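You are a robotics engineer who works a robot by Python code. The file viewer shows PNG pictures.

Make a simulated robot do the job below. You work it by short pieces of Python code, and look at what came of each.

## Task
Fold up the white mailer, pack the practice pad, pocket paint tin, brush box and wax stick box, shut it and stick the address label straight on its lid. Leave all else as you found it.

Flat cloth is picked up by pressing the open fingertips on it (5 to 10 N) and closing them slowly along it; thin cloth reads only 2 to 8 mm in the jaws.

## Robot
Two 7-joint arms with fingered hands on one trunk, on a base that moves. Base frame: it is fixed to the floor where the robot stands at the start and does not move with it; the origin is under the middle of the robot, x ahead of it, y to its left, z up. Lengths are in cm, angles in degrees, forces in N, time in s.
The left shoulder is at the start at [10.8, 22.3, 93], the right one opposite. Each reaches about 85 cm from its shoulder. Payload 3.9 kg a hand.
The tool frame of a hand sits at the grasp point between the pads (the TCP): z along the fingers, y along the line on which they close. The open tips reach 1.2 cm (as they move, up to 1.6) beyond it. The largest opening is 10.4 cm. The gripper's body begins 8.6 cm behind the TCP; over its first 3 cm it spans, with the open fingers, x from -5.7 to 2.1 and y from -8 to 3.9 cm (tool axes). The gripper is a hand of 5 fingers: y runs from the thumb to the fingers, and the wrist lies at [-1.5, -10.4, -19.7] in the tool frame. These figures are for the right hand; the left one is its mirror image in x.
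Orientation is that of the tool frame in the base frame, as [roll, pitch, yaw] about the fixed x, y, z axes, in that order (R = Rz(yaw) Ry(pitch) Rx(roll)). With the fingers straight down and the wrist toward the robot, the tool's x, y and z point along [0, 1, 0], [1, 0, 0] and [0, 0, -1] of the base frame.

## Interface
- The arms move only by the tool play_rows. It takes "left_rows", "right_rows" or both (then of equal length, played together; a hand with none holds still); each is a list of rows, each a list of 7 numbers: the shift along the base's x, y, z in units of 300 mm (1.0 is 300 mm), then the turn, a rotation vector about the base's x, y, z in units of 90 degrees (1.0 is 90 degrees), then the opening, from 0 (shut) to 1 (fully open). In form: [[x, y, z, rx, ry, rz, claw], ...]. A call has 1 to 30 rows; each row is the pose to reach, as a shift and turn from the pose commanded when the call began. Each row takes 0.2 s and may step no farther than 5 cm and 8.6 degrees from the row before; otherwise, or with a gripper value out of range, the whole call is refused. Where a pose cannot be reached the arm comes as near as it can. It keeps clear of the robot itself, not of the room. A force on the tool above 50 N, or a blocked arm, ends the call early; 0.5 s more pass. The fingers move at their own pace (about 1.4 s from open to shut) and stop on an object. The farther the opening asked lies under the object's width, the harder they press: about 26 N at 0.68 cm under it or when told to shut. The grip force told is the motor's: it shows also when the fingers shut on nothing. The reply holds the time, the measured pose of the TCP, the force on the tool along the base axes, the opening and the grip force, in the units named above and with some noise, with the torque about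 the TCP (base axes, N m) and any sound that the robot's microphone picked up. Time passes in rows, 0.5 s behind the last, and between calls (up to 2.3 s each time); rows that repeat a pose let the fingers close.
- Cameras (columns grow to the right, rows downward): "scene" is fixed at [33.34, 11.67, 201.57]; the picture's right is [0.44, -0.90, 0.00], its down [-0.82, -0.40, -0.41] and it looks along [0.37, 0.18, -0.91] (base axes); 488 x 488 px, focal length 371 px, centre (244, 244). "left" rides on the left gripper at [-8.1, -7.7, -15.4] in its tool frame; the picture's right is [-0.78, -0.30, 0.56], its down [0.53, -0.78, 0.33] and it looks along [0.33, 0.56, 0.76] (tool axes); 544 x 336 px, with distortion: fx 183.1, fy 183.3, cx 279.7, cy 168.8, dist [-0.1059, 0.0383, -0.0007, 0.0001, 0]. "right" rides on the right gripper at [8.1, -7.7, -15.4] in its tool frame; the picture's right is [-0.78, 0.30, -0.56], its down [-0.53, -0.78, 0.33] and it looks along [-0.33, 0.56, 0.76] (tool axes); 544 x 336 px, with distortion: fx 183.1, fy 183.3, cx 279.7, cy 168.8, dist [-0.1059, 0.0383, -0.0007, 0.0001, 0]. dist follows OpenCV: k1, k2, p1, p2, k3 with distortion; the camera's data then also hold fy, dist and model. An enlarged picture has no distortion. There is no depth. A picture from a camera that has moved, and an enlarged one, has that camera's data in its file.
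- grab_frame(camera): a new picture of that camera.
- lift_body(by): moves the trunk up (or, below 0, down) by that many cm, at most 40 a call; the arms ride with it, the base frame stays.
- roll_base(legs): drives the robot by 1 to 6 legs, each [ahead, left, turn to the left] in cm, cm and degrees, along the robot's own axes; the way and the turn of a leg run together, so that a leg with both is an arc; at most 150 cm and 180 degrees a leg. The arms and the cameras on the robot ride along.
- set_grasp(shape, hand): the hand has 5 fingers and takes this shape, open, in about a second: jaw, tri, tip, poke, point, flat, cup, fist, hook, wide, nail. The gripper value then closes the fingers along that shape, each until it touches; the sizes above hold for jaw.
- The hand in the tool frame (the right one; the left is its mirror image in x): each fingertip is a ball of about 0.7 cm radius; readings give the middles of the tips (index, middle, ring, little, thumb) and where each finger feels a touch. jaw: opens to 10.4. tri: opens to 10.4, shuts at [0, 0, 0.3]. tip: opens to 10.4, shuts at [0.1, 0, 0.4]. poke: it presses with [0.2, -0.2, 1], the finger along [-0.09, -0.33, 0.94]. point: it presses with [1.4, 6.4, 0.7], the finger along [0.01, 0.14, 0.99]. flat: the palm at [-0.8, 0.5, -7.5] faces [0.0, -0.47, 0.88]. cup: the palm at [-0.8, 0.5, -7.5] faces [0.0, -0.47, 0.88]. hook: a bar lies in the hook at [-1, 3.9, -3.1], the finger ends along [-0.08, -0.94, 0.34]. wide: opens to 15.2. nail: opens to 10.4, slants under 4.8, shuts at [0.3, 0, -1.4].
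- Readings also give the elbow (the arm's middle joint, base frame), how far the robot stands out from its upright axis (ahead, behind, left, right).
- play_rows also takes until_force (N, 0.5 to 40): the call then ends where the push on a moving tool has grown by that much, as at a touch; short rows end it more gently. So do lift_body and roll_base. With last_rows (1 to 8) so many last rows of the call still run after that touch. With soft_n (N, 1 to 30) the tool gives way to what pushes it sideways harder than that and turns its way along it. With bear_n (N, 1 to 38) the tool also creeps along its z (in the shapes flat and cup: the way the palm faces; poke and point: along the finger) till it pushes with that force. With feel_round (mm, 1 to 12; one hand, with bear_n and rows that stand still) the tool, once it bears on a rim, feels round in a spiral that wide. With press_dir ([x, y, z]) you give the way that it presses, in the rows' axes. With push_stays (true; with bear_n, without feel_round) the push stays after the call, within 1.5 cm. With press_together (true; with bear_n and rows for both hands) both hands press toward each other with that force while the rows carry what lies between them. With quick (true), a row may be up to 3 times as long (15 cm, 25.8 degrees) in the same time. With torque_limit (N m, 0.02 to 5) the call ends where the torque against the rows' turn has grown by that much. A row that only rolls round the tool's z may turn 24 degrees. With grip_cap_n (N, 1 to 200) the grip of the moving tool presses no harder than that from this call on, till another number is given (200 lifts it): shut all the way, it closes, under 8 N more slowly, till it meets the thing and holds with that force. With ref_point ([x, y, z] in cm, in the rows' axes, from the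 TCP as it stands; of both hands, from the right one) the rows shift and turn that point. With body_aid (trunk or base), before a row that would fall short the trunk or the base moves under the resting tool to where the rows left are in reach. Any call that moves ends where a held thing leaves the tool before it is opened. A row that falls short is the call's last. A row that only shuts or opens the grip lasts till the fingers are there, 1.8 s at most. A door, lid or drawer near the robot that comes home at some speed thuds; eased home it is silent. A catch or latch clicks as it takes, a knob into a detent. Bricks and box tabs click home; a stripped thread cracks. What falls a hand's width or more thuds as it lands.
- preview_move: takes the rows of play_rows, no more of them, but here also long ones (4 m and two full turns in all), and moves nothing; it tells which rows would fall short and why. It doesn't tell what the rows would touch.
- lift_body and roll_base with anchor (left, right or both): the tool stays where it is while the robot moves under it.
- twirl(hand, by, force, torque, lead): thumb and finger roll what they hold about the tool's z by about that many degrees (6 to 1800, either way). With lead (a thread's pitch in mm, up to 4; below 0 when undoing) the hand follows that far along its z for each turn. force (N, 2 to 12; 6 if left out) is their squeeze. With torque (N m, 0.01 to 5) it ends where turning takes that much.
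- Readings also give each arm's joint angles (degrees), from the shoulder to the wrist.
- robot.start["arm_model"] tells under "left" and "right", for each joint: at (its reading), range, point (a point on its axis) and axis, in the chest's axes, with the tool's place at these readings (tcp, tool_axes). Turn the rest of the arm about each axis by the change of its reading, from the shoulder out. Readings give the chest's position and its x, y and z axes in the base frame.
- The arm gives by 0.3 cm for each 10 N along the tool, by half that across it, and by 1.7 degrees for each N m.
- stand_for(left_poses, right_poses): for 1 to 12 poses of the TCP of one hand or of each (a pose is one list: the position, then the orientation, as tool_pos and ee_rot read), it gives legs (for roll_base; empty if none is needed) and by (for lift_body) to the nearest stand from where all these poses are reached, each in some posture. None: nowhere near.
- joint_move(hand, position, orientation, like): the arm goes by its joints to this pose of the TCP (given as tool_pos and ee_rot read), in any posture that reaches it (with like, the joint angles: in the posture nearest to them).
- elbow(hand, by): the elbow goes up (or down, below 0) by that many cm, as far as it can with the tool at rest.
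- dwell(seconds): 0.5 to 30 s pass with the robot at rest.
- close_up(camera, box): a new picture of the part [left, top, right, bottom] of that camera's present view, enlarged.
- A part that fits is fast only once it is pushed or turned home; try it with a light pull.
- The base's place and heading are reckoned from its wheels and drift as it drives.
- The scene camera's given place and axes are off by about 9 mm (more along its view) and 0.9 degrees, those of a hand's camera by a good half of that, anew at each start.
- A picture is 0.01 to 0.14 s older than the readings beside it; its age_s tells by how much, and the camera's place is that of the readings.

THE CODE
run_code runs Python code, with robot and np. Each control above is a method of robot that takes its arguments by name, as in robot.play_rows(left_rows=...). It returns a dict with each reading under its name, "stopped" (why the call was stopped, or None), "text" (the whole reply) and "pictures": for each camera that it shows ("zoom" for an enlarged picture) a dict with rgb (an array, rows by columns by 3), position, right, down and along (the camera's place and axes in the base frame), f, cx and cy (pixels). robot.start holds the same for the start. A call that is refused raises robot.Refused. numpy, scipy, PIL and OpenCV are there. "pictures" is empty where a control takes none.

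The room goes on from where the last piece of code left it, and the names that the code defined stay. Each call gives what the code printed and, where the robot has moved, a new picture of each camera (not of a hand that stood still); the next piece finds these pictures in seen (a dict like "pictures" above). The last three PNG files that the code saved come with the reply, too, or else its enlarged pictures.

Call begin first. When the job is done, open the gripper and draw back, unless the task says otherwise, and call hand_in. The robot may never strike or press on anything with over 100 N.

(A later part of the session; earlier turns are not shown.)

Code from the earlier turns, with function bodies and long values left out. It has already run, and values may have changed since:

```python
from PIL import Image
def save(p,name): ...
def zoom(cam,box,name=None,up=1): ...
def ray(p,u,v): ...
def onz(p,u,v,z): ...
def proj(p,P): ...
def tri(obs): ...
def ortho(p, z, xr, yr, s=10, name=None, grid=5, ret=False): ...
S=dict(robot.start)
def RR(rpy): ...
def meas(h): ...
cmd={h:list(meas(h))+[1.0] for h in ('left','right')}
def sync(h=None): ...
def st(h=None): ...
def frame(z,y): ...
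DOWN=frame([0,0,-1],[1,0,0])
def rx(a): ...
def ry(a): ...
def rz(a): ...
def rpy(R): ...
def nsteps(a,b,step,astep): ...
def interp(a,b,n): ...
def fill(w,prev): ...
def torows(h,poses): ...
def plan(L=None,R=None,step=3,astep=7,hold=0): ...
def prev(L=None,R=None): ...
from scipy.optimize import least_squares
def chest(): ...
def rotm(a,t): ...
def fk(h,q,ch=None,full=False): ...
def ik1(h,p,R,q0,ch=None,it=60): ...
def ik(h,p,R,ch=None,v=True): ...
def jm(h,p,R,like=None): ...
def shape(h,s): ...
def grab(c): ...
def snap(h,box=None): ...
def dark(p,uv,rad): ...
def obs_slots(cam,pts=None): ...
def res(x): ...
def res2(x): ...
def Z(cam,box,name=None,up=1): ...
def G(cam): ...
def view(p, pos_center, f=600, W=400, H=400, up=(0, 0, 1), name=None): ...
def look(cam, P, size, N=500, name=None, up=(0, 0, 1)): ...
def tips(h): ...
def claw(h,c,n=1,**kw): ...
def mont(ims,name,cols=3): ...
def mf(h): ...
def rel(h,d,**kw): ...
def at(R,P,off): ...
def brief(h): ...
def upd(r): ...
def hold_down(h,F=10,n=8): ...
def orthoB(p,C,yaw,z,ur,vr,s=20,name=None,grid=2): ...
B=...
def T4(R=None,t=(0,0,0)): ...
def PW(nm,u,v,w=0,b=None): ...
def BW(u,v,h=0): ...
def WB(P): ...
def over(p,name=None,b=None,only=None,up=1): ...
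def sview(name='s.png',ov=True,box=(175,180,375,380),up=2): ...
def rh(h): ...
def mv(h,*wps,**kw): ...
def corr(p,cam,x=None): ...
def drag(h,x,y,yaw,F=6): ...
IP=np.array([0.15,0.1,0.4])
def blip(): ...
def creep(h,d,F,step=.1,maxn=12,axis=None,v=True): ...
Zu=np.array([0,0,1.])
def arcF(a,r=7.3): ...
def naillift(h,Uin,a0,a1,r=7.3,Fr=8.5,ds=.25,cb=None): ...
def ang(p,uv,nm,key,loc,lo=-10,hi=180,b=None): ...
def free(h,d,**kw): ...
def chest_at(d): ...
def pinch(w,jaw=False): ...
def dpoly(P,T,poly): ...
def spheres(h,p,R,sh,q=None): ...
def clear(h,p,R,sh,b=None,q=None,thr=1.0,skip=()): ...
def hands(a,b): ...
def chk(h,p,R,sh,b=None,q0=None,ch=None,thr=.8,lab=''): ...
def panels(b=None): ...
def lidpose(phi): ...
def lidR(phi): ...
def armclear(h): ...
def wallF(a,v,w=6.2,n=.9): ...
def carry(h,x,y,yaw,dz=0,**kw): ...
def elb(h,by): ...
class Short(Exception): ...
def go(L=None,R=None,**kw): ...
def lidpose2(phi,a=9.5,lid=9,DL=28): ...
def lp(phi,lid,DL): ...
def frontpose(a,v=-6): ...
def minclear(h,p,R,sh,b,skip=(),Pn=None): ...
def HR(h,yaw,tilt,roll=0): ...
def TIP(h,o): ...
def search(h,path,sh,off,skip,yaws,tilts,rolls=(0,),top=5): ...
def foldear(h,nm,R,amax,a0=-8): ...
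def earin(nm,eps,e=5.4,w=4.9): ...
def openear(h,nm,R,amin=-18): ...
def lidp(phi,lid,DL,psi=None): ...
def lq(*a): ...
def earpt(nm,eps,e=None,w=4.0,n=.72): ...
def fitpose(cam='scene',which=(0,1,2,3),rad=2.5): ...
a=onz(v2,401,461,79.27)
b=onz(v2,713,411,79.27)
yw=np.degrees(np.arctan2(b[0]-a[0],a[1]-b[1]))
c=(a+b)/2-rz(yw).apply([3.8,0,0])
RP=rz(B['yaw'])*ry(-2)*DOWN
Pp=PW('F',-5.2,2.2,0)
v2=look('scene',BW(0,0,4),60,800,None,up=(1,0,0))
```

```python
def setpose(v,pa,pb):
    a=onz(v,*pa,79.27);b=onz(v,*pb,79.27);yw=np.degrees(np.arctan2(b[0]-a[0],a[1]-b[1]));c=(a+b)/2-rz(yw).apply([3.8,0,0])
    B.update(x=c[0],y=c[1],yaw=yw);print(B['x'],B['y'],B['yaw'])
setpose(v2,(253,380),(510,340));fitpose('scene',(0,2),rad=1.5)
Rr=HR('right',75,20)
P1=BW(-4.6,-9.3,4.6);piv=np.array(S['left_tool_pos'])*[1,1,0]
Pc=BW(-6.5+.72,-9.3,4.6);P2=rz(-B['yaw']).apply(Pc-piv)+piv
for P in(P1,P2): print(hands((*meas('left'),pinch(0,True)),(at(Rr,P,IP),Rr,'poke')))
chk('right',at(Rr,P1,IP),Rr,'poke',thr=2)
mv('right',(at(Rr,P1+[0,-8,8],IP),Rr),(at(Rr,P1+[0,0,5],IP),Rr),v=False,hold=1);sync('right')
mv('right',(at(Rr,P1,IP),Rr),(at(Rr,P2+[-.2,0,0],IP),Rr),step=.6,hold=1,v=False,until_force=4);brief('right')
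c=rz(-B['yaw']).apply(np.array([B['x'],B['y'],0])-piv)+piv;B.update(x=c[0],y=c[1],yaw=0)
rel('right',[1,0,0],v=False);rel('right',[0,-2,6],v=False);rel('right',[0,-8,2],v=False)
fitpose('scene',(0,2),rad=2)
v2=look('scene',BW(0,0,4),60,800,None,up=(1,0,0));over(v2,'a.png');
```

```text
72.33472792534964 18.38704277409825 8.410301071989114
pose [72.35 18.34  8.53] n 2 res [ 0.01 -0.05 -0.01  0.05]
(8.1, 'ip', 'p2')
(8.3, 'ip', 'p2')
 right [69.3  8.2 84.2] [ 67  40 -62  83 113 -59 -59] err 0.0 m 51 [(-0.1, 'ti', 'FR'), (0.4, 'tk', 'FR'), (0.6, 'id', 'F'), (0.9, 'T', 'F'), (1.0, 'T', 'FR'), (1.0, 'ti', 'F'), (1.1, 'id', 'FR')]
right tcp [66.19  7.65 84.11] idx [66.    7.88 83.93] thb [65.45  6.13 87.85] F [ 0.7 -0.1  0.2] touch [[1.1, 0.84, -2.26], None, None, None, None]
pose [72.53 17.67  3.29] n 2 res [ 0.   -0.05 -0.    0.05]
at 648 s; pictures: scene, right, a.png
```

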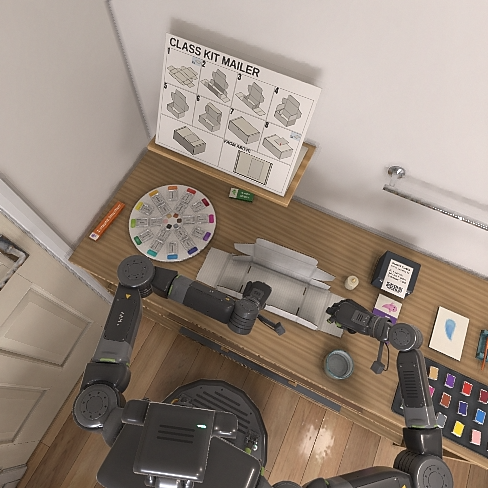

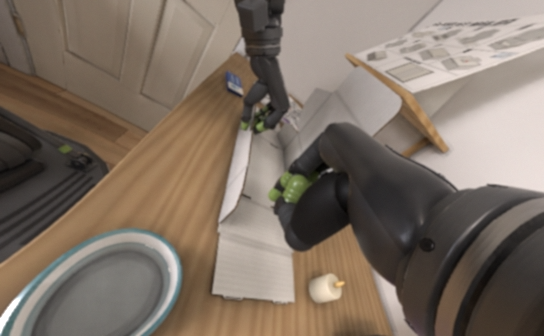

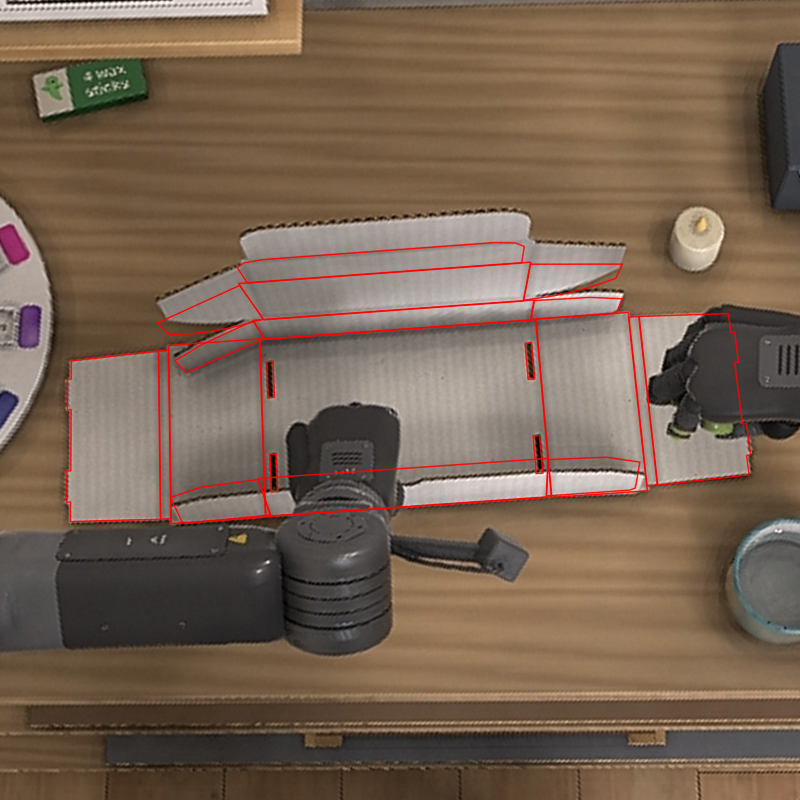

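```python
B.update(F=90,K=96,lid=1.5)
carry('left',B['x']-1.0,B['y'],B['yaw'])
Rh=HR('right',72,12);Ph=at(Rh,BW(-1.2,-5.5,.58),IP)
chk('right',Ph,Rh,'poke',thr=2);print(hands((*meas('left'),pinch(0,True)),(Ph,Rh,'poke')))
mv('right',(Ph+[0,-3,9],Rh),(Ph+[0,0,6],Rh),(Ph+[0,0,.9],Rh),step=1.5,hold=1,v=False,until_force=4);hold_down('right',24,12)
U=rz(B['yaw']).apply([1,0,0]);Vb=np.cross(Zu,U)
rel('left',-U*.9,step=.3,hold=2,v=False);brief('left')
claw('left',.3,2);rel('left',[0,0,5],v=False);mv('left',([62,32,98],HR('left',20,15)),v=False);shape('left','poke')
fitpose('scene',(0,2,1),rad=1.5)
path=[(PW('K',5.6,5,.72,dict(B,K=k)),dict(B,K=k)) for k in(99,80)]
search('left',path,'poke',IP,{('I','K')},(0,15,30,45),(20,30,40),(0,))
v2=look('scene',BW(0,0,4),44,800,None,up=(1,0,0));over(v2,'a.png',b=dict(B,F=87));
```

```text
left tcp [64.16 19.24 84.63] idx [64.57 18.72 84.31] thb [63.21 19.27 84.41] F [-0.28  0.57 -0.18] touch [[-0.57, -0.01, 0.39], [0.99, -0.25, 0.19], [2.66, -0.3, -0.09], None, [0.05, -0.4, 0.36]]
 right [70.7 11.9 80.3] [ 73  36 -75  83 102 -48 -43] err 0.0 m 59 [(-0.0, 'I', 'base'), (0.2, 'I', 'table'), (1.8, 'p4', 'K'), (1.8, 'p4', 'lid'), (2.0, 'id', 'base')]
(5.6, 'cam', 'cam')
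None
right tcp [70.79 12.37 80.29] idx [70.56 12.33 79.93] thb [69.94 11.42 84.19] F [-2.65 -0.55 19.27] touch [[0.43, 0.31, 0.95], None, None, None, None]
left tcp [63.52 19.2  84.8 ] idx [63.99 18.77 84.31] thb [62.6  19.31 84.46] F [ 2.96 -1.74 -6.71] touch [[-0.49, -0.01, 0.49], [1.04, -0.08, 0.46], [2.7, -0.36, 0.09], None, [0.05, -0.35, 0.15]]
left poke [[-0.2, 0.49, 0.4], [0.83, -0.26, -4.21], [2.56, -0.68, -5.22], [3.81, -0.86, -5.51], [-1.36, 0.26, -3.94]] 0.0 None
pose [71.17 17.94  3.52] n 3 res [ 0.03 -0.32  0.01  0.26 -0.04  0.06]
(-0.34, 'p2', 'lid') yaw 0 tilt 40 roll 0 ik [(np.float64(0.0), 36), (np.float64(0.0), 39)]
(-0.74, 'p4', 'DL') yaw 15 tilt 30 roll 0 ik [(np.float64(0.0), 41), (np.float64(0.0), 44)]
(-0.77, 'p3', 'lid') yaw 15 tilt 40 roll 0 ik [(np.float64(0.0), 39), (np.float64(0.0), 43)]
(-0.98, 'ip', 'lid') yaw 0 tilt 20 roll 0 ik [(np.float64(0.0), 38), (np.float64(0.0), 41)]
(-1.03, 'k4', 'DL') yaw 30 tilt 30 roll 0 ik [(np.float64(0.0), 43), (np.float64(0.0), 47)]
at 671 s; pictures: scene, right, left, a.png
```

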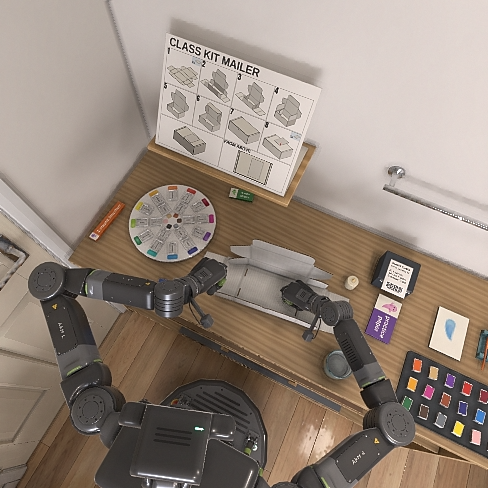

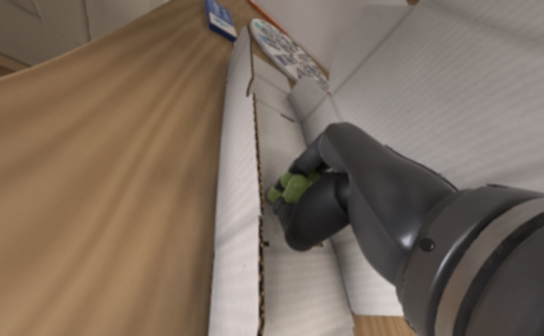

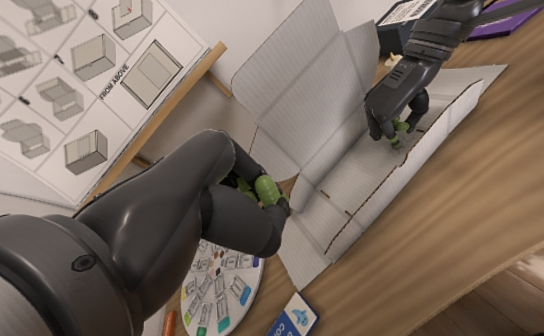

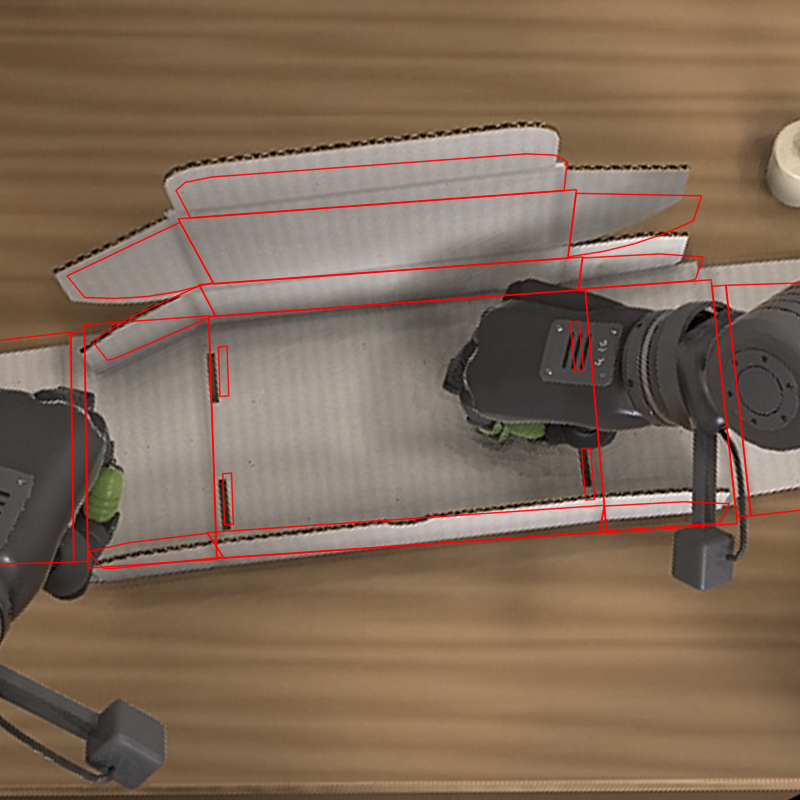

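```python
LOC={'LB':(3.8,10.15),'LF':(-3.8,10.15),'RB':(3.8,-10.15),'RF':(-3.8,-10.15)}
def manpose(v,**px):
    A=np.array([LOC[k] for k in px]);Q=np.array([onz(v,*px[k],79.27)[:2] for k in px])
    s=least_squares(lambda x:(rz(x[2]).apply(np.c_[A,0*A[:,0]])[:,:2]+x[:2]-Q).ravel(),[B['x'],B['y'],B['yaw']]);print(s.x,s.fun);B['x'],B['y'],B['yaw']=s.x
manpose(v2,LB=(213,378),LF=(226,503),RF=(587,474))
B.update(F=89,K=94,lid=1)
U=rz(B['yaw']).apply([1,0,0]);Vb=np.cross(Zu,U)
Rk=HR('left',10,48);IL=TIP('left',IP)
def kp(k): b=dict(B,K=k,lid=0);return at(Rk,PW('lid',2.3,6,.7,b),IL),b
for k in(102,80): p,b=kp(k);chk('left',p,Rk,'poke',b,thr=2);print(hands((p,Rk,'poke'),(*meas('right'),'poke')))
blip()
```

```text
[71.36 17.95  4.51] [ 0.04 -0.24 -0.11  0.09  0.08  0.15]
 left [75.1 24.5 88.5] [ 65  34 -82 111 -22 -69  89] err 0.0 m 33 [(-0.0, 'I', 'lid'), (0.0, 'p2', 'lid'), (0.1, 'p3', 'lid'), (0.2, 'p3', 'DL'), (0.2, 'p4', 'DL'), (0.5, 'id', 'lid'), (1.1, 'ip', 'lid')]
(9.7, 'ti', 'p2')
 left [78.7 24.8 88.8] [ 67  33 -81 104 -21 -64  89] err 0.0 m 40 [(-0.0, 'I', 'lid'), (1.2, 'id', 'lid'), (1.6, 'I', 'K')]
(8.0, 'cam', 'k1')
at 671 s; pictures: none, as the robot has not moved
```

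```python
p,b=kp(108)
mv('left',(p+[-4,3,6],Rk),(p,Rk),v=False,hold=1);sync('left')
mv('left',(kp(100)[0],Rk),(kp(90)[0],Rk),(kp(80)[0],Rk),step=.6,hold=2,v=False,until_force=4);brief('left')
mv('left',(kp(100)[0],Rk),step=.6,v=False);mv('left',(p+[-3,12,4],HR('left',40,30)),v=False,hold=1)
fitpose('left',(0,1),rad=1.5)
v2=look('scene',BW(0,0,4),44,800,None,up=(1,0,0));over(v2,'a.png',b=dict(B,K=87,lid=0));over(G('left'),'b.png',b=dict(B,K=87,lid=0),up=1.5);
```

```text
left tcp [78.56 24.64 89.01] idx [78.8  24.38 88.85] thb [75.28 24.35 91.58] F [-0.18 -0.14  0.04] touch None
pose: too few slots
at 682 s; pictures: scene, right, left, a.png, b.png
```

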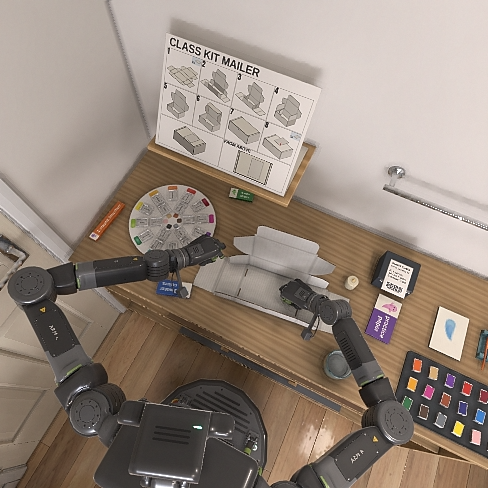

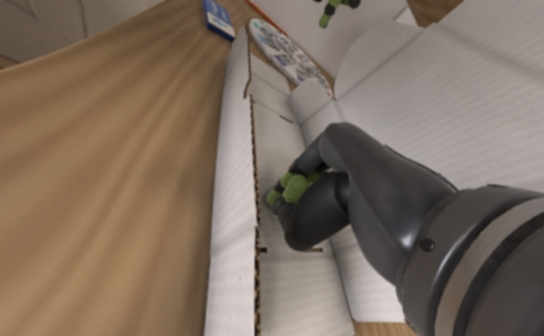

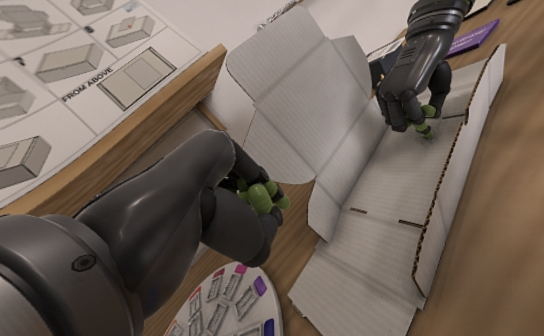

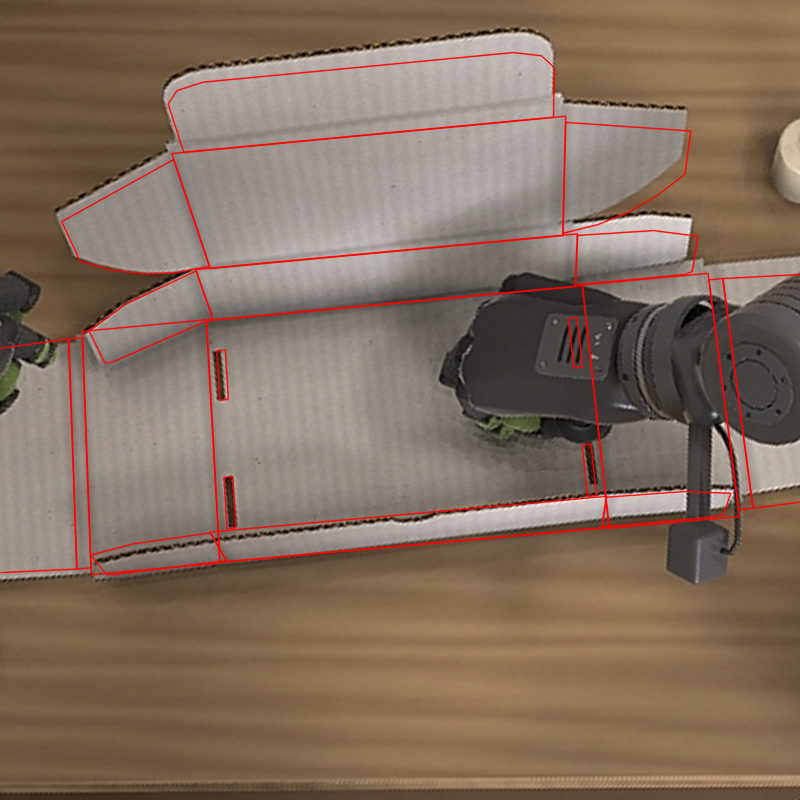

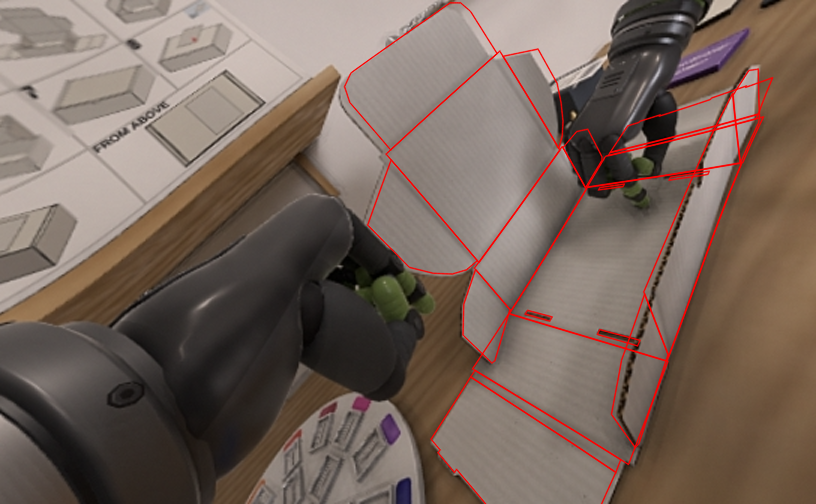

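```python
LOC.update(cRB=(7.25,-18.15),cLB=(7.25,18.15),cLF=(-7.25,18.15),cRF=(-7.25,-18.15))
manpose(v2,LB=(219,375),LF=(230,502),cRB=(703,259),cLF=(91,579))
B.update(K=86,F=87,lid=0,KL=20)
path=[earpt('KL',e) for e in(8,30,50,75,95,125)]
search('left',path,'poke',IP,{('I','KL'),('id','KL')},(20,35,50,70),(25,35,45),(-15,0,15))
def guard(h,wps,F=3,step=.8):
    r=mv(h,*wps,step=step,hold=1,v=False,until_force=F);brief(h)
    if r['stopped']: print('GUARD',r['stopped'][:60])
    return not r['stopped']
blip()
```

```text
[71.65 18.07  6.16] [ 0.01  0.01  0.    0.   -0.07  0.11  0.05 -0.12]
(1.51, 'T', 'KL') yaw 70 tilt 45 roll -15 ik [(np.float64(0.0), 63), (np.float64(0.0), 48)]
(1.48, 'T', 'KL') yaw 50 tilt 45 roll 0 ik [(np.float64(0.0), 57), (np.float64(0.0), 43)]
(1.46, 'tb', 'FL') yaw 35 tilt 45 roll 15 ik [(np.float64(0.0), 56), (np.float64(0.0), 43)]
(1.35, 'tb', 'FL') yaw 35 tilt 35 roll 0 ik [(np.float64(0.0), 45), (np.float64(0.0), 34)]
(1.22, 'ti', 'KL') yaw 20 tilt 25 roll 15 ik [(np.float64(0.0), 46), (np.float64(0.0), 36)]
at 682 s; pictures: none, as the robot has not moved
```

```python
Re=HR('left',42,38,3);U=rz(B['yaw']).apply([1,0,0]);Vb=np.cross(Zu,U)
def ep(h,nm,e,R,**k): return (at(R,earpt(nm,e,**k)[0],TIP(h,IP)),R)
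for e in(8,60,125): chk('left',*ep('left','KL',e,Re),'poke',earpt('KL',e)[1],thr=1.6)
P0_=ep('left','KL',8,Re)[0]
mv('left',(P0_+Vb*6+Zu*5,Re),(P0_+Vb*4.5,Re),v=False,hold=1);sync('left')
guard('left',[(P0_,Re)])
pa=G('left')
guard('left',[ep('left','KL',e,Re) for e in(20,30,40,50,60)])
v2=look('scene',BW(0,8,4),26,600,None,up=(1,0,0));over(v2,'a.png',b=dict(B,KL=60));over(G('left'),'b.png',b=dict(B,KL=60),up=1.5);
```

```text
left [77.1 35.2 83.4] [ 69  55 -83  93   7   0  70] err 0.0 m 51 [(-0.6, 'id', 'KL'), (-0.0, 'I', 'KL')]
 left [73.5 32.3 83.7] [ 65  56 -80 103   0  -9  74] err 0.0 m 41 [(-0.1, 'id', 'KL'), (-0.0, 'I', 'KL'), (1.5, 'T', 'KL')]
 left [73.  26.4 83.8] [ 65  50 -81 105  -2 -18  76] err 0.0 m 39 [(-0.0, 'I', 'KL'), (0.6, 'id', 'KL')]
left tcp [77.05 35.12 83.57] idx [77.04 34.76 83.39] thb [74.6  36.42 86.69] F [0.9 0.  0.2] touch None
left tcp [73.63 32.72 83.73] idx [73.67 32.35 83.59] thb [71.18 34.02 86.86] F [ 0.6  1.  -0.2] touch [[-1.02, 0.65, -1.37], None, None, None, None]
GUARD stopped in row 11 (left hand): the force on the tool changed
at 689 s; pictures: scene, left, a.png, b.png
```

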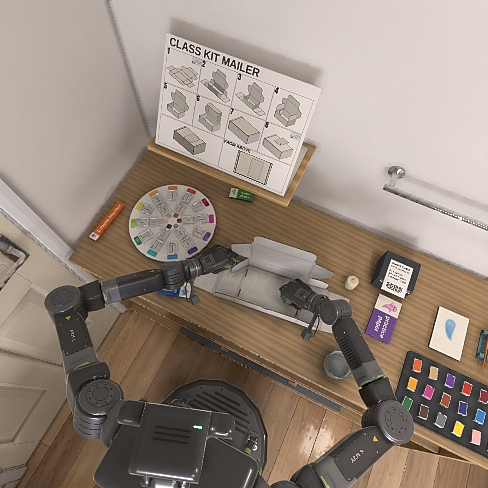

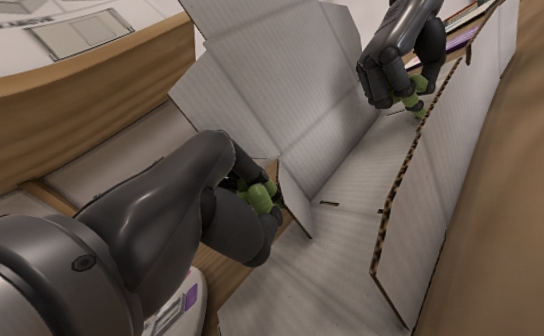

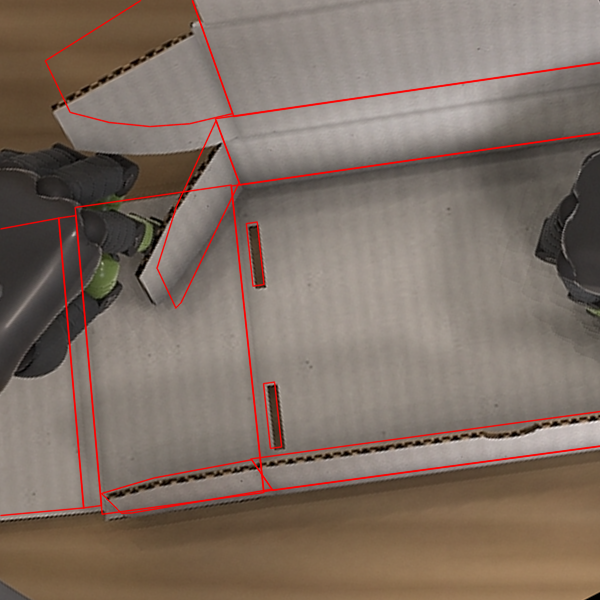

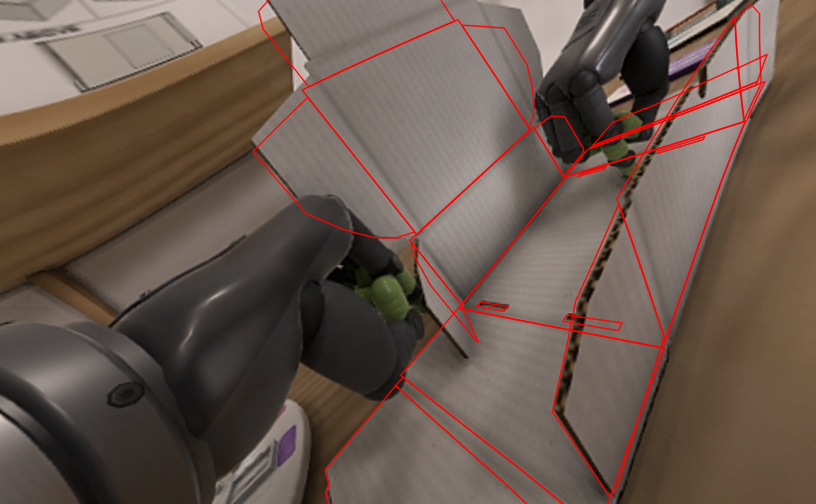

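```python
B.update(K=93,KL=50)
Re=HR('left',68,42,-10)
for e in(50,90,125): chk('left',*ep('left','KL',e,Re,w=3.8),'poke',earpt('KL',e)[1],thr=1.4)
sync('left');rel('left',Vb*1+U*.3,step=.5,v=False)
mv('left',ep('left','KL',40,Re,w=3.8,e=5.0) if False else (at(Re,earpt('KL',40,e=5.0,w=3.8)[0],IL),Re),step=1,v=False,hold=1)
guard('left',[(at(Re,earpt('KL',e,w=3.8)[0],IL),Re) for e in(50,60,70,80,90,100)],4)
v2=look('scene',BW(0,8,4),26,600,None,up=(1,0,0));over(v2,'a.png',b=dict(B,KL=100));
```

```text
left [73.6 33.1 83. ] [ 73  56 -92  90  16  19  48] err 0.0 m 54 [(-0.1, 'id', 'KL'), (-0.0, 'I', 'KL')]
 left [72.5 29.8 83. ] [ 70  54 -89  94  19  13  44] err 0.0 m 50 [(-0.0, 'I', 'KL'), (0.4, 'id', 'KL'), (0.5, 'p4', 'DL'), (1.1, 'p3', 'DL')]
 left [72.5 26.3 82.9] [ 68  50 -86  95  19   8  42] err 0.0 m 49 [(-0.0, 'I', 'KL'), (0.7, 'id', 'KL'), (0.9, 'p4', 'DL')]
left tcp [72.3  29.06 82.94] idx [72.43 28.61 82.85] thb [69.82 30.93 85.73] F [0.1 0.5 1.6] touch [[-0.48, 1.04, 0.57], None, None, None, None]
at 694 s; pictures: scene, left, a.png
```

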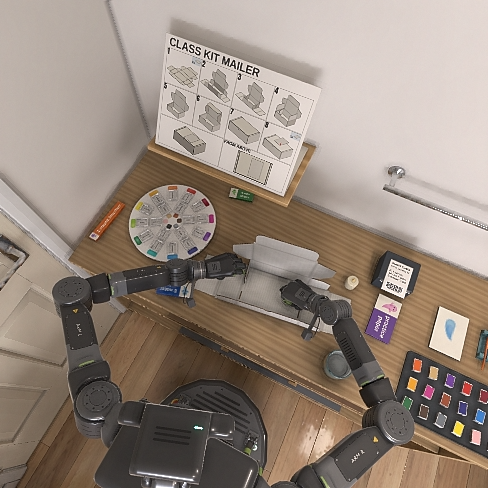

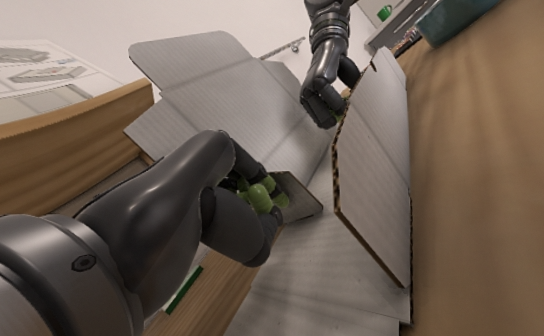

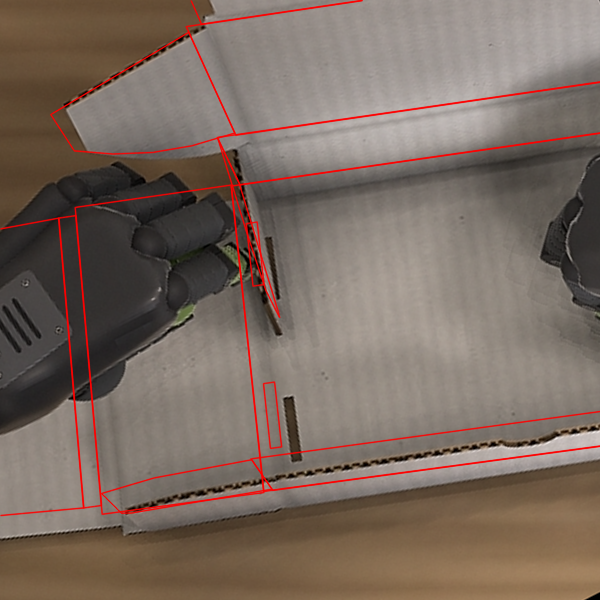

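```python
r=upd(robot.dwell(seconds=.5));brief('right');print([l for l in r['text'].split('\n') if l.split(':')[0] not in robot.start])
hold_down('right',24,12)
v2=look('scene',BW(0,2,4),44,800,None,up=(1,0,0));Image.fromarray(v2['rgb']).save('a.png')
```

```text
right tcp [70.82 12.4  80.02] idx [70.15 11.61 79.99] thb [69.93 11.49 83.93] F [-0.82  1.42 23.41] touch [[0.71, -0.93, 0.62], None, None, None, None]
['left_mean force: [0.33, 1.05, 0.27]', 'left_touch: [[-0.51, 0.37, 1.14], -, -, -, -]', 'right_mean force: [-0.82, 1.42, 23.41]', 'right_still pressing with: 24', 'right_touch: [[0.71, -0.93, 0.62], -, -, -, -]']
None
right tcp [70.81 12.36 80.  ] idx [70.18 11.56 79.97] thb [69.92 11.45 83.91] F [-1.55  0.03 23.74] touch [[0.65, -0.95, 0.64], None, None, None, None]
at 698 s; pictures: scene, a.png
```

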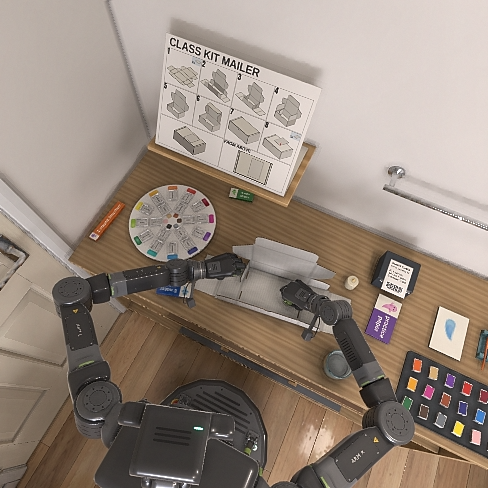

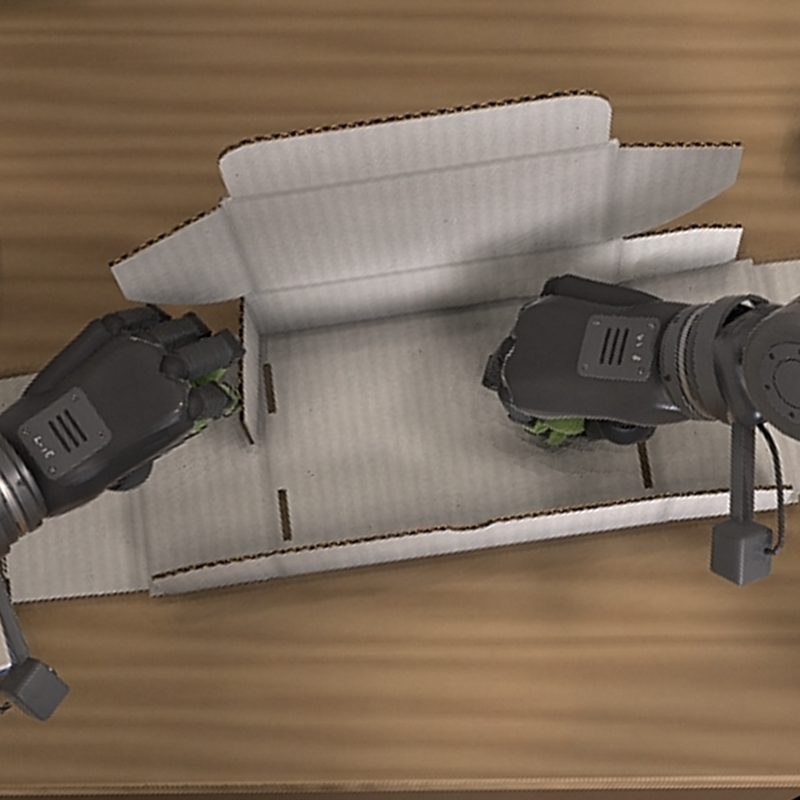

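```python
LOC.update()
manpose(v2,LB=(269,388),LF=(285,514),cRB=(750,259),cLF=(150,596))
U=rz(B['yaw']).apply([1,0,0]);Vb=np.cross(Zu,U);B['K']=92
sync('left')
guard('left',[(at(Re,earpt('KL',e,w=3.8)[0],IL),Re) for e in(100,110,118,126)],4);print(WB(tips('left')[0]),WB(earpt('KL',126,w=3.8)[0]))
mv('left',*[(at(Re,earpt('KL',e,w=3.8)[0],IL),Re) for e in(115,100,85,70)],step=1,v=False)
rel('left',Vb*4+Zu*3-U*1.5,v=False);B['KL']=87
path=[earpt('FL',e) for e in(-10,25,50,75,95,125)]
search('left',path,'poke',IP,{('I','FL'),('id','FL')},(35,50,70,90),(25,35,45),(-15,0,15,30))
v2=look('scene',BW(0,2,4),44,800,None,up=(1,0,0));over(v2,'a.png');
```

```text
[71.18 17.28  7.56] [ 0.   -0.02 -0.06  0.02  0.01  0.02  0.05 -0.01]
left tcp [71.96 25.4  83.14] idx [71.36 25.71 82.67] thb [69.48 27.32 85.91] F [-1.6 -0.1 -0.6] touch [[-0.69, -0.05, 0.19], None, None, None, None]
[1.29 8.33 3.37] [1.95 7.67 3.49]
(1.87, 'd2', 'FL') yaw 90 tilt 45 roll 0 ik [(np.float64(0.0), 49), (np.float64(0.0), 48)]
(1.78, 'ip', 'FL') yaw 90 tilt 35 roll 0 ik [(np.float64(0.0), 44), (np.float64(0.0), 43)]
(1.59, 'p4', 'KL') yaw 70 tilt 45 roll 15 ik [(np.float64(0.0), 45), (np.float64(0.0), 48)]
(1.53, 'ip', 'FL') yaw 90 tilt 25 roll 0 ik [(np.float64(0.0), 38), (np.float64(0.0), 36)]
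(1.46, 'ti', 'FL') yaw 35 tilt 35 roll 30 ik [(np.float64(0.0), 27), (np.float64(0.0), 40)]
at 705 s; pictures: scene, left, a.png
```

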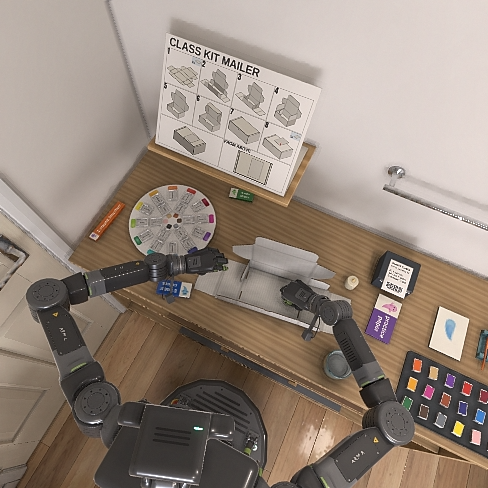

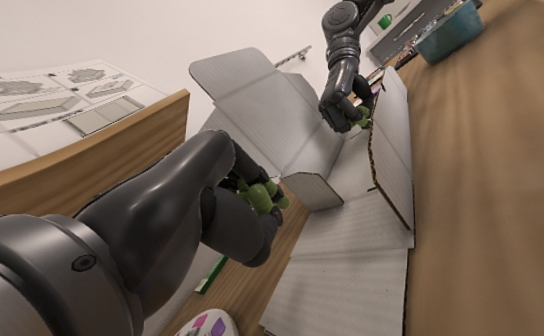

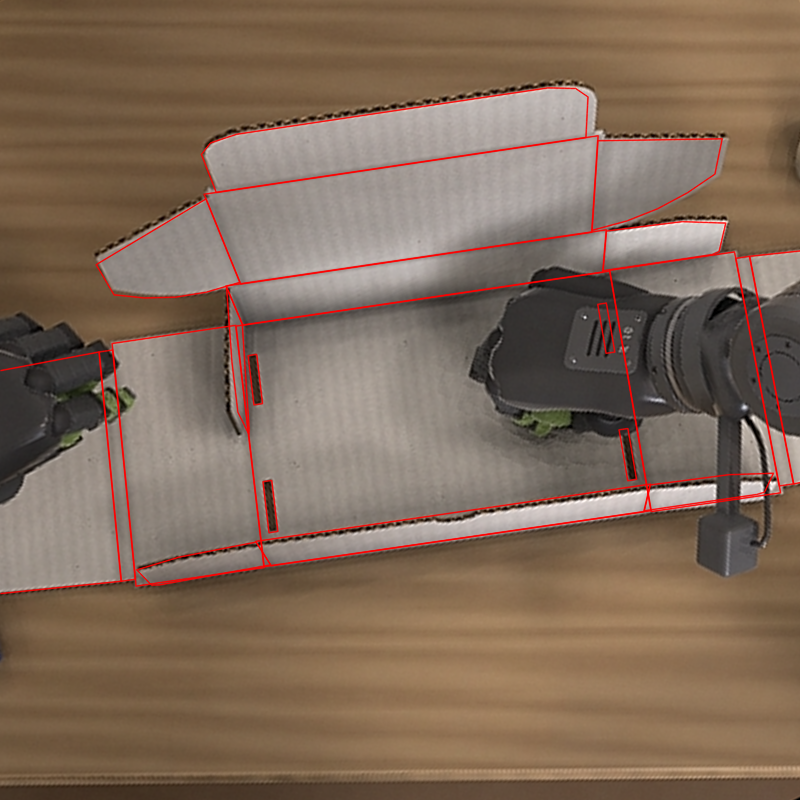

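```python
def earang(h,nm):
    s=-1 if nm[0]=='F' else 1;t=1 if nm[1]=='L' else -1
    q=np.linalg.inv(panels()[nm[0]][0])@np.r_[tips(h)[0],1];x=t*q[1]-10.5;y=q[2];r=np.hypot(x,y)
    return round(float(np.degrees(np.arctan2(y,x)+np.arcsin(.72/r))),1),round(float(r),1)
def earpush(h,nm,R,angs,F=4,w=3.8,e=None):
    ok=guard(h,[(at(R,earpt(nm,a,e=e,w=w)[0],TIP(h,IP)),R) for a in angs],F);print('  ear',earang(h,nm));return ok
earpush('left','KL',Re,(70,85,100,112,122,128),e=5.0)
mv('left',*[(at(Re,earpt('KL',e,w=3.8,e=5)[0],IL),Re) for e in(115,100,85,70)],step=1,v=False)
rel('left',Vb*5+Zu*3-U*1.5,v=False)
Rf=HR('left',80,35,3)
P0_=at(Rf,earpt('FL',-12,w=3.8)[0],IL)
mv('left',(P0_+Vb*5+Zu*6+U*2,Rf),(P0_+Vb*4.5,Rf),v=False,hold=1);sync('left');print(armclear('left'))
guard('left',[(P0_,Rf)])
ok=earpush('left','FL',Rf,(0,12,24,36,48,60))
v2=look('scene',BW(0,8,4),26,600,None,up=(1,0,0));over(v2,'a.png',b=dict(B,FL=60));
```

```text
left tcp [72.89 25.79 83.08] idx [72.87 25.58 82.77] thb [70.41 27.7  85.85] F [0.1 1.4 0.1] touch [[0.35, 0.21, 0.92], None, None, None, None]
  ear (128.4, 5.0)
((9.3, 'table'), array([ 33.,  70., 108.]))
left tcp [60.07 32.01 83.33] idx [59.95 31.74 83.11] thb [58.95 34.37 86.59] F [ 0.7 -0.1 -0.8] touch None
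left tcp [63.55 32.13 83.46] idx [63.22 31.93 83.16] thb [62.43 34.5  86.72] F [-2.9  2.1  0.1] touch [[0.29, 0.15, 1.02], None, None, None, None]
GUARD stopped in row 9 (left hand): the force on the tool changed 
  ear (23.7, 5.3)
at 720 s; pictures: scene, left, a.png
```

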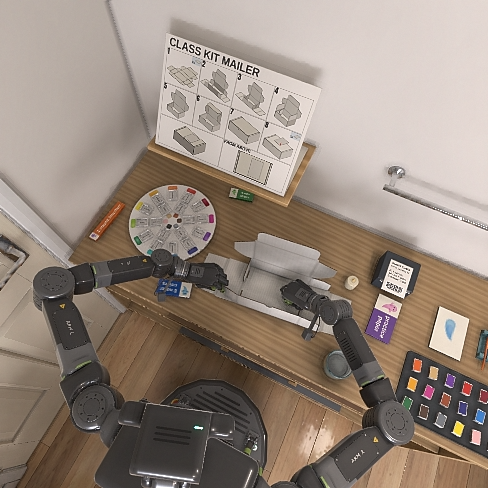

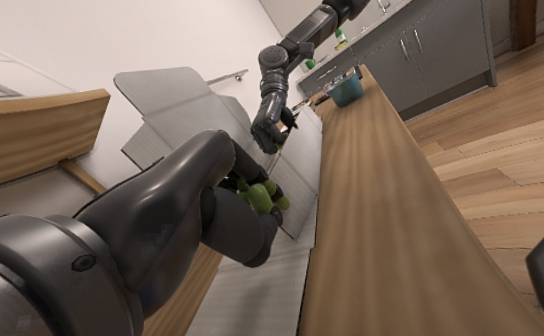

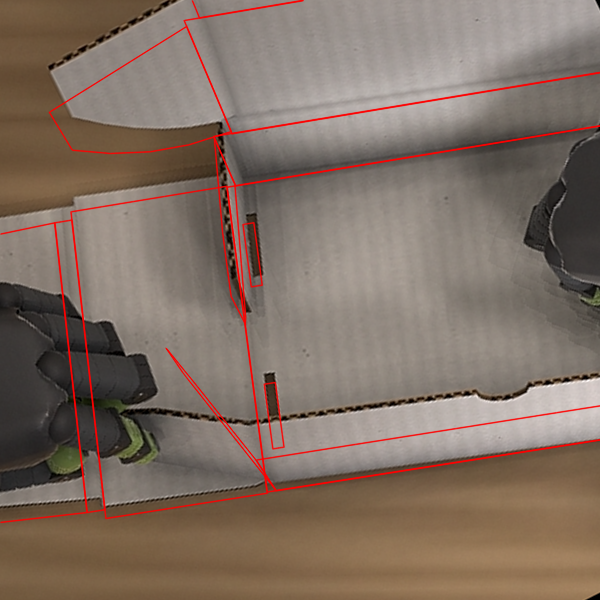

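```python
sync('left');rel('left',-U*2.5+Vb*.5,step=.6,hold=1,v=False);rel('left',Vb*3+Zu*3,v=False)
v2=look('scene',BW(0,2,4),44,800,None,up=(1,0,0));over(v2,'a.png',b=dict(B,F=92,K=90,FL=8,KL=89))
path=[earpt('FL',e,e=5.6,w=1.3) for e in(-10,25,50,75)]
search('left',path,'poke',IP,{('I','FL'),('I','SL'),('I','table')},(20,35,50,65),(25,32,38),(-10,0,10))
```

```text
(0.4, 'id', 'FL') yaw 65 tilt 38 roll -10 ik [(np.float64(0.0), 24), (np.float64(0.0), 37)]
(0.28, 'id', 'FL') yaw 35 tilt 38 roll 0 ik [(np.float64(0.0), 14), (np.float64(0.0), 26)]
(0.26, 'id', 'FL') yaw 20 tilt 38 roll 10 ik [(np.float64(0.0), 13), (np.float64(0.0), 24)]
(0.25, 'id', 'FL') yaw 50 tilt 38 roll 0 ik [(np.float64(0.0), 21), (np.float64(0.0), 33)]
(0.23, 'id', 'FL') yaw 50 tilt 38 roll -10 ik [(np.float64(0.0), 16), (np.float64(0.0), 28)]
at 724 s; pictures: scene, right, left, a.png
```

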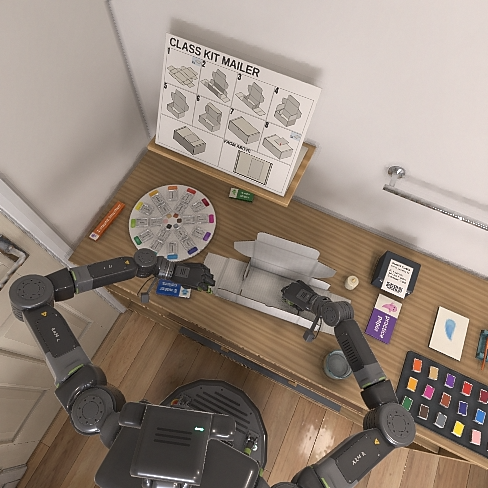

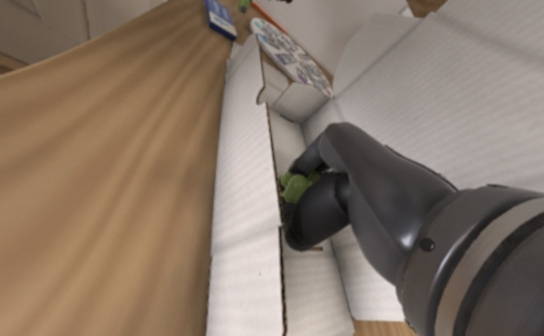

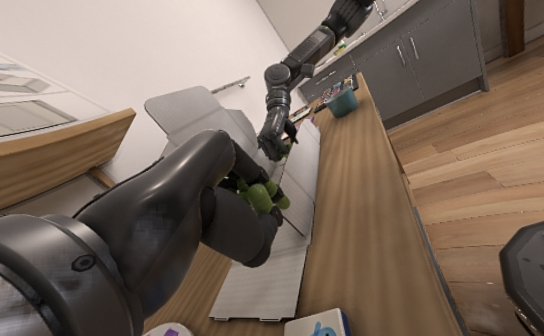

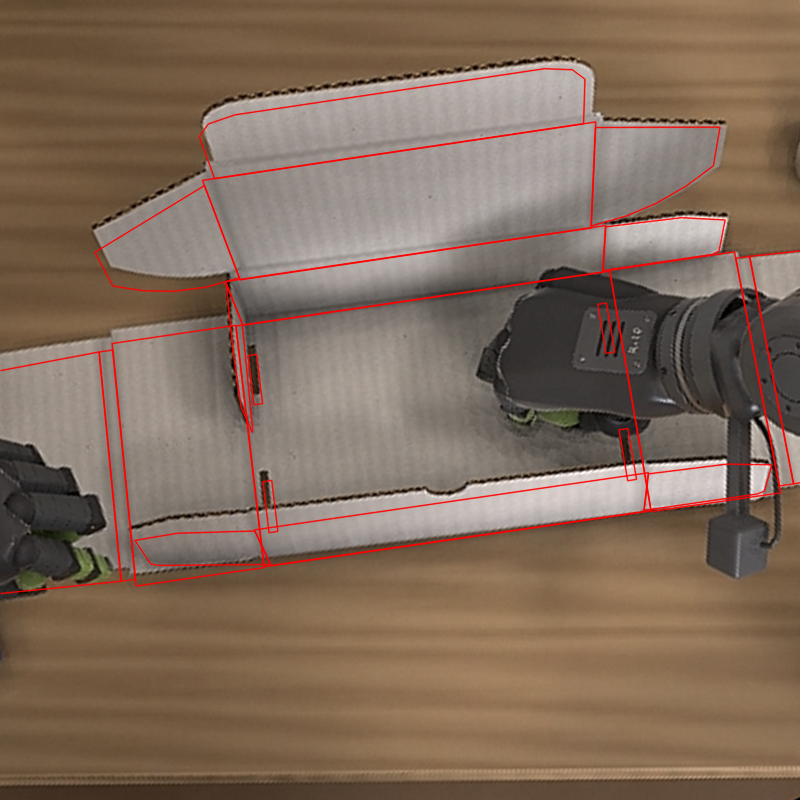

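```python
manpose(v2,LB=(254,371),cRB=(735,252),cLB=(112,329));B.update(F=97,K=89,FL=3,KL=89)
rel('left',[0,3,3],v=False)
free('right',[0,0,7]);mv('right',([64,6,97],HR('right',10,5)),v=False);shape('right','jaw');claw('right',.3,2)
RP=rz(B['yaw']-2)*DOWN;Pp=PW('F',-5.2,3.2,0)
chk('right',Pp,RP,pinch(3,True),thr=1.2)
mv('right',(Pp+[0,0,6],RP),v=False,hold=1);sync('right');guard('right',[(Pp+[0,0,.3],RP)],4,1)
claw('right',0,3,grip_cap_n=20);brief('right')
carry('right',71.4,17.6,1,.15)
fitpose('right',(0,1),rad=2)
v2=look('scene',BW(0,2,4),56,800,None,up=(1,0,0));over(v2,'a.png');
```

```text
[71.52 17.44  6.23] [ 0.1   0.02 -0.02 -0.04 -0.08  0.02]
right jaw [[0.39, 4.96, 0.56], [-1.07, 5.61, 0.37], [-2.84, 5.33, 0.23], [-4.4, 4.77, -1.47], [0.02, -5.52, 0.24]] 9.45 None
 right [64.6 19.9 84.3] [ 94  17 -97 106  48 -81  91] err 0.0 m 34 []
right tcp [64.35 20.12 84.38] idx [66.66 20.89 84.  ] thb [61.97 19.96 84.06] F [ 0.6 -0.3  0.5] touch None
right tcp [64.36 20.08 84.38] idx [64.69 20.73 84.04] thb [63.47 20.06 84.24] F [ 0.11  0.04 -0.05] touch [[0.65, -0.01, 0.39], [-0.94, -0.16, 0.31], [-2.7, -0.4, -0.09], None, [0.12, -0.48, 0.24]]
right tcp [64.59 20.84 84.62] idx [65.02 21.72 84.21] thb [63.7  20.9  84.47] F [ 0.26  0.31 -0.25] touch [[0.77, -0.04, 0.35], [-1.06, -0.22, 0.31], [-2.66, -0.28, 0.06], None, [0.14, -0.39, 0.15]]
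pose: too few slots
at 741 s; pictures: scene, right, left, a.png
```

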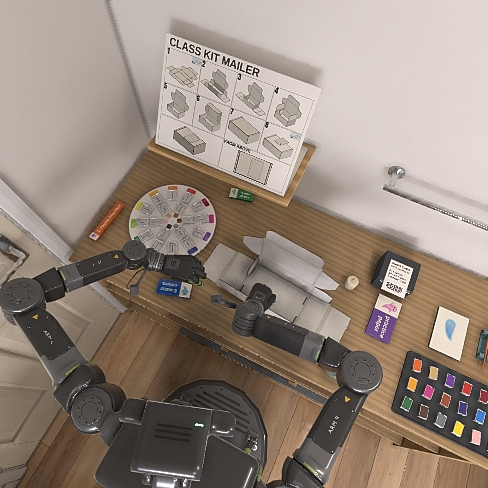

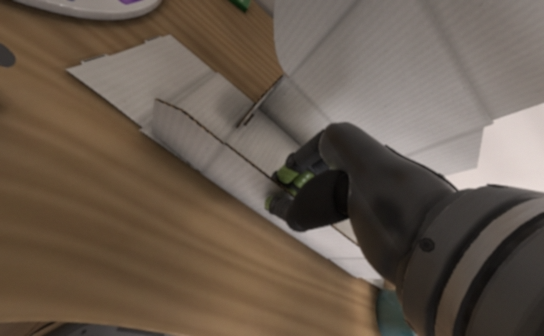

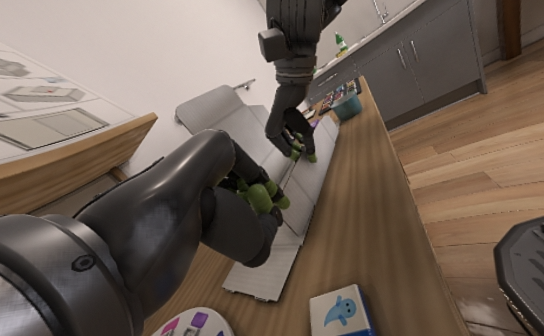

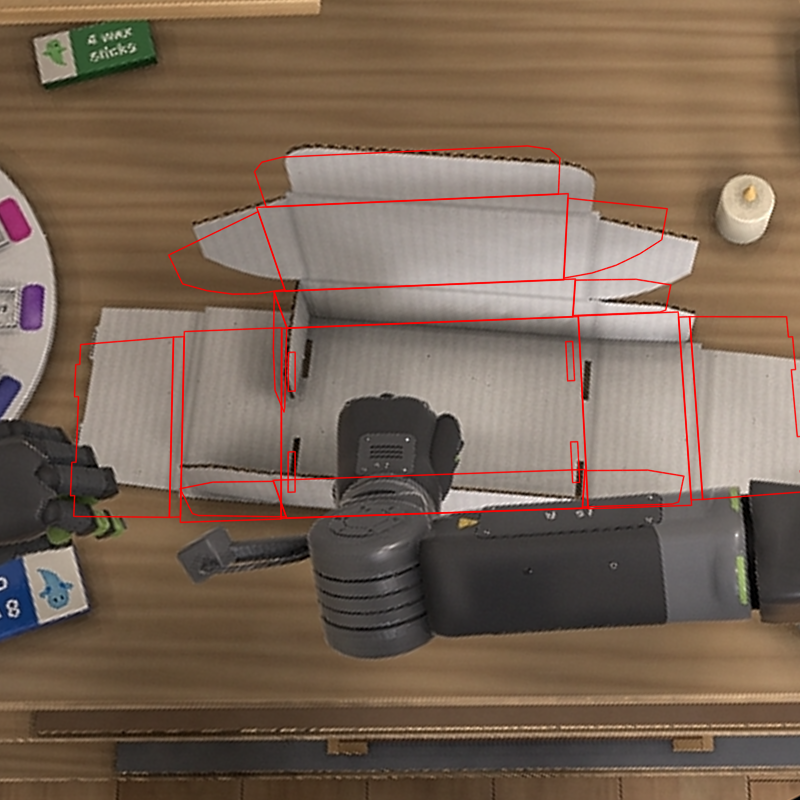

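```python
manpose(v2,LB=(307,358),RB=(586,380),cLB=(207,308))
print(BW(-6.55,-25.9),np.hypot(*(BW(-6.55,-25.9)[:2]-[58.4,-9.9])))
v1=look('left',[60,-9,82],22,500,'a.png');print(proj(v1,[[58.4,-9.9,85.5],[58.4,-9.9,79]]))
p,R,_=cmd['right'];mv('right',(p+[1.0,.5,0],rz(7)*R),step=.5,astep=1.5,hold=2,v=False)
v2=look('scene',BW(0,2,4),56,800,'b.png',up=(1,0,0))
```

```text
[71.14 16.93 -5.79] [-0.08 -0.05  0.02  0.02  0.06  0.03]
[62.01 -8.18 79.3 ] 3.9966440111138715
[[289.31 169.03]
 [288.3  311.07]]
at 742 s; pictures: scene, right, a.png, b.png
```

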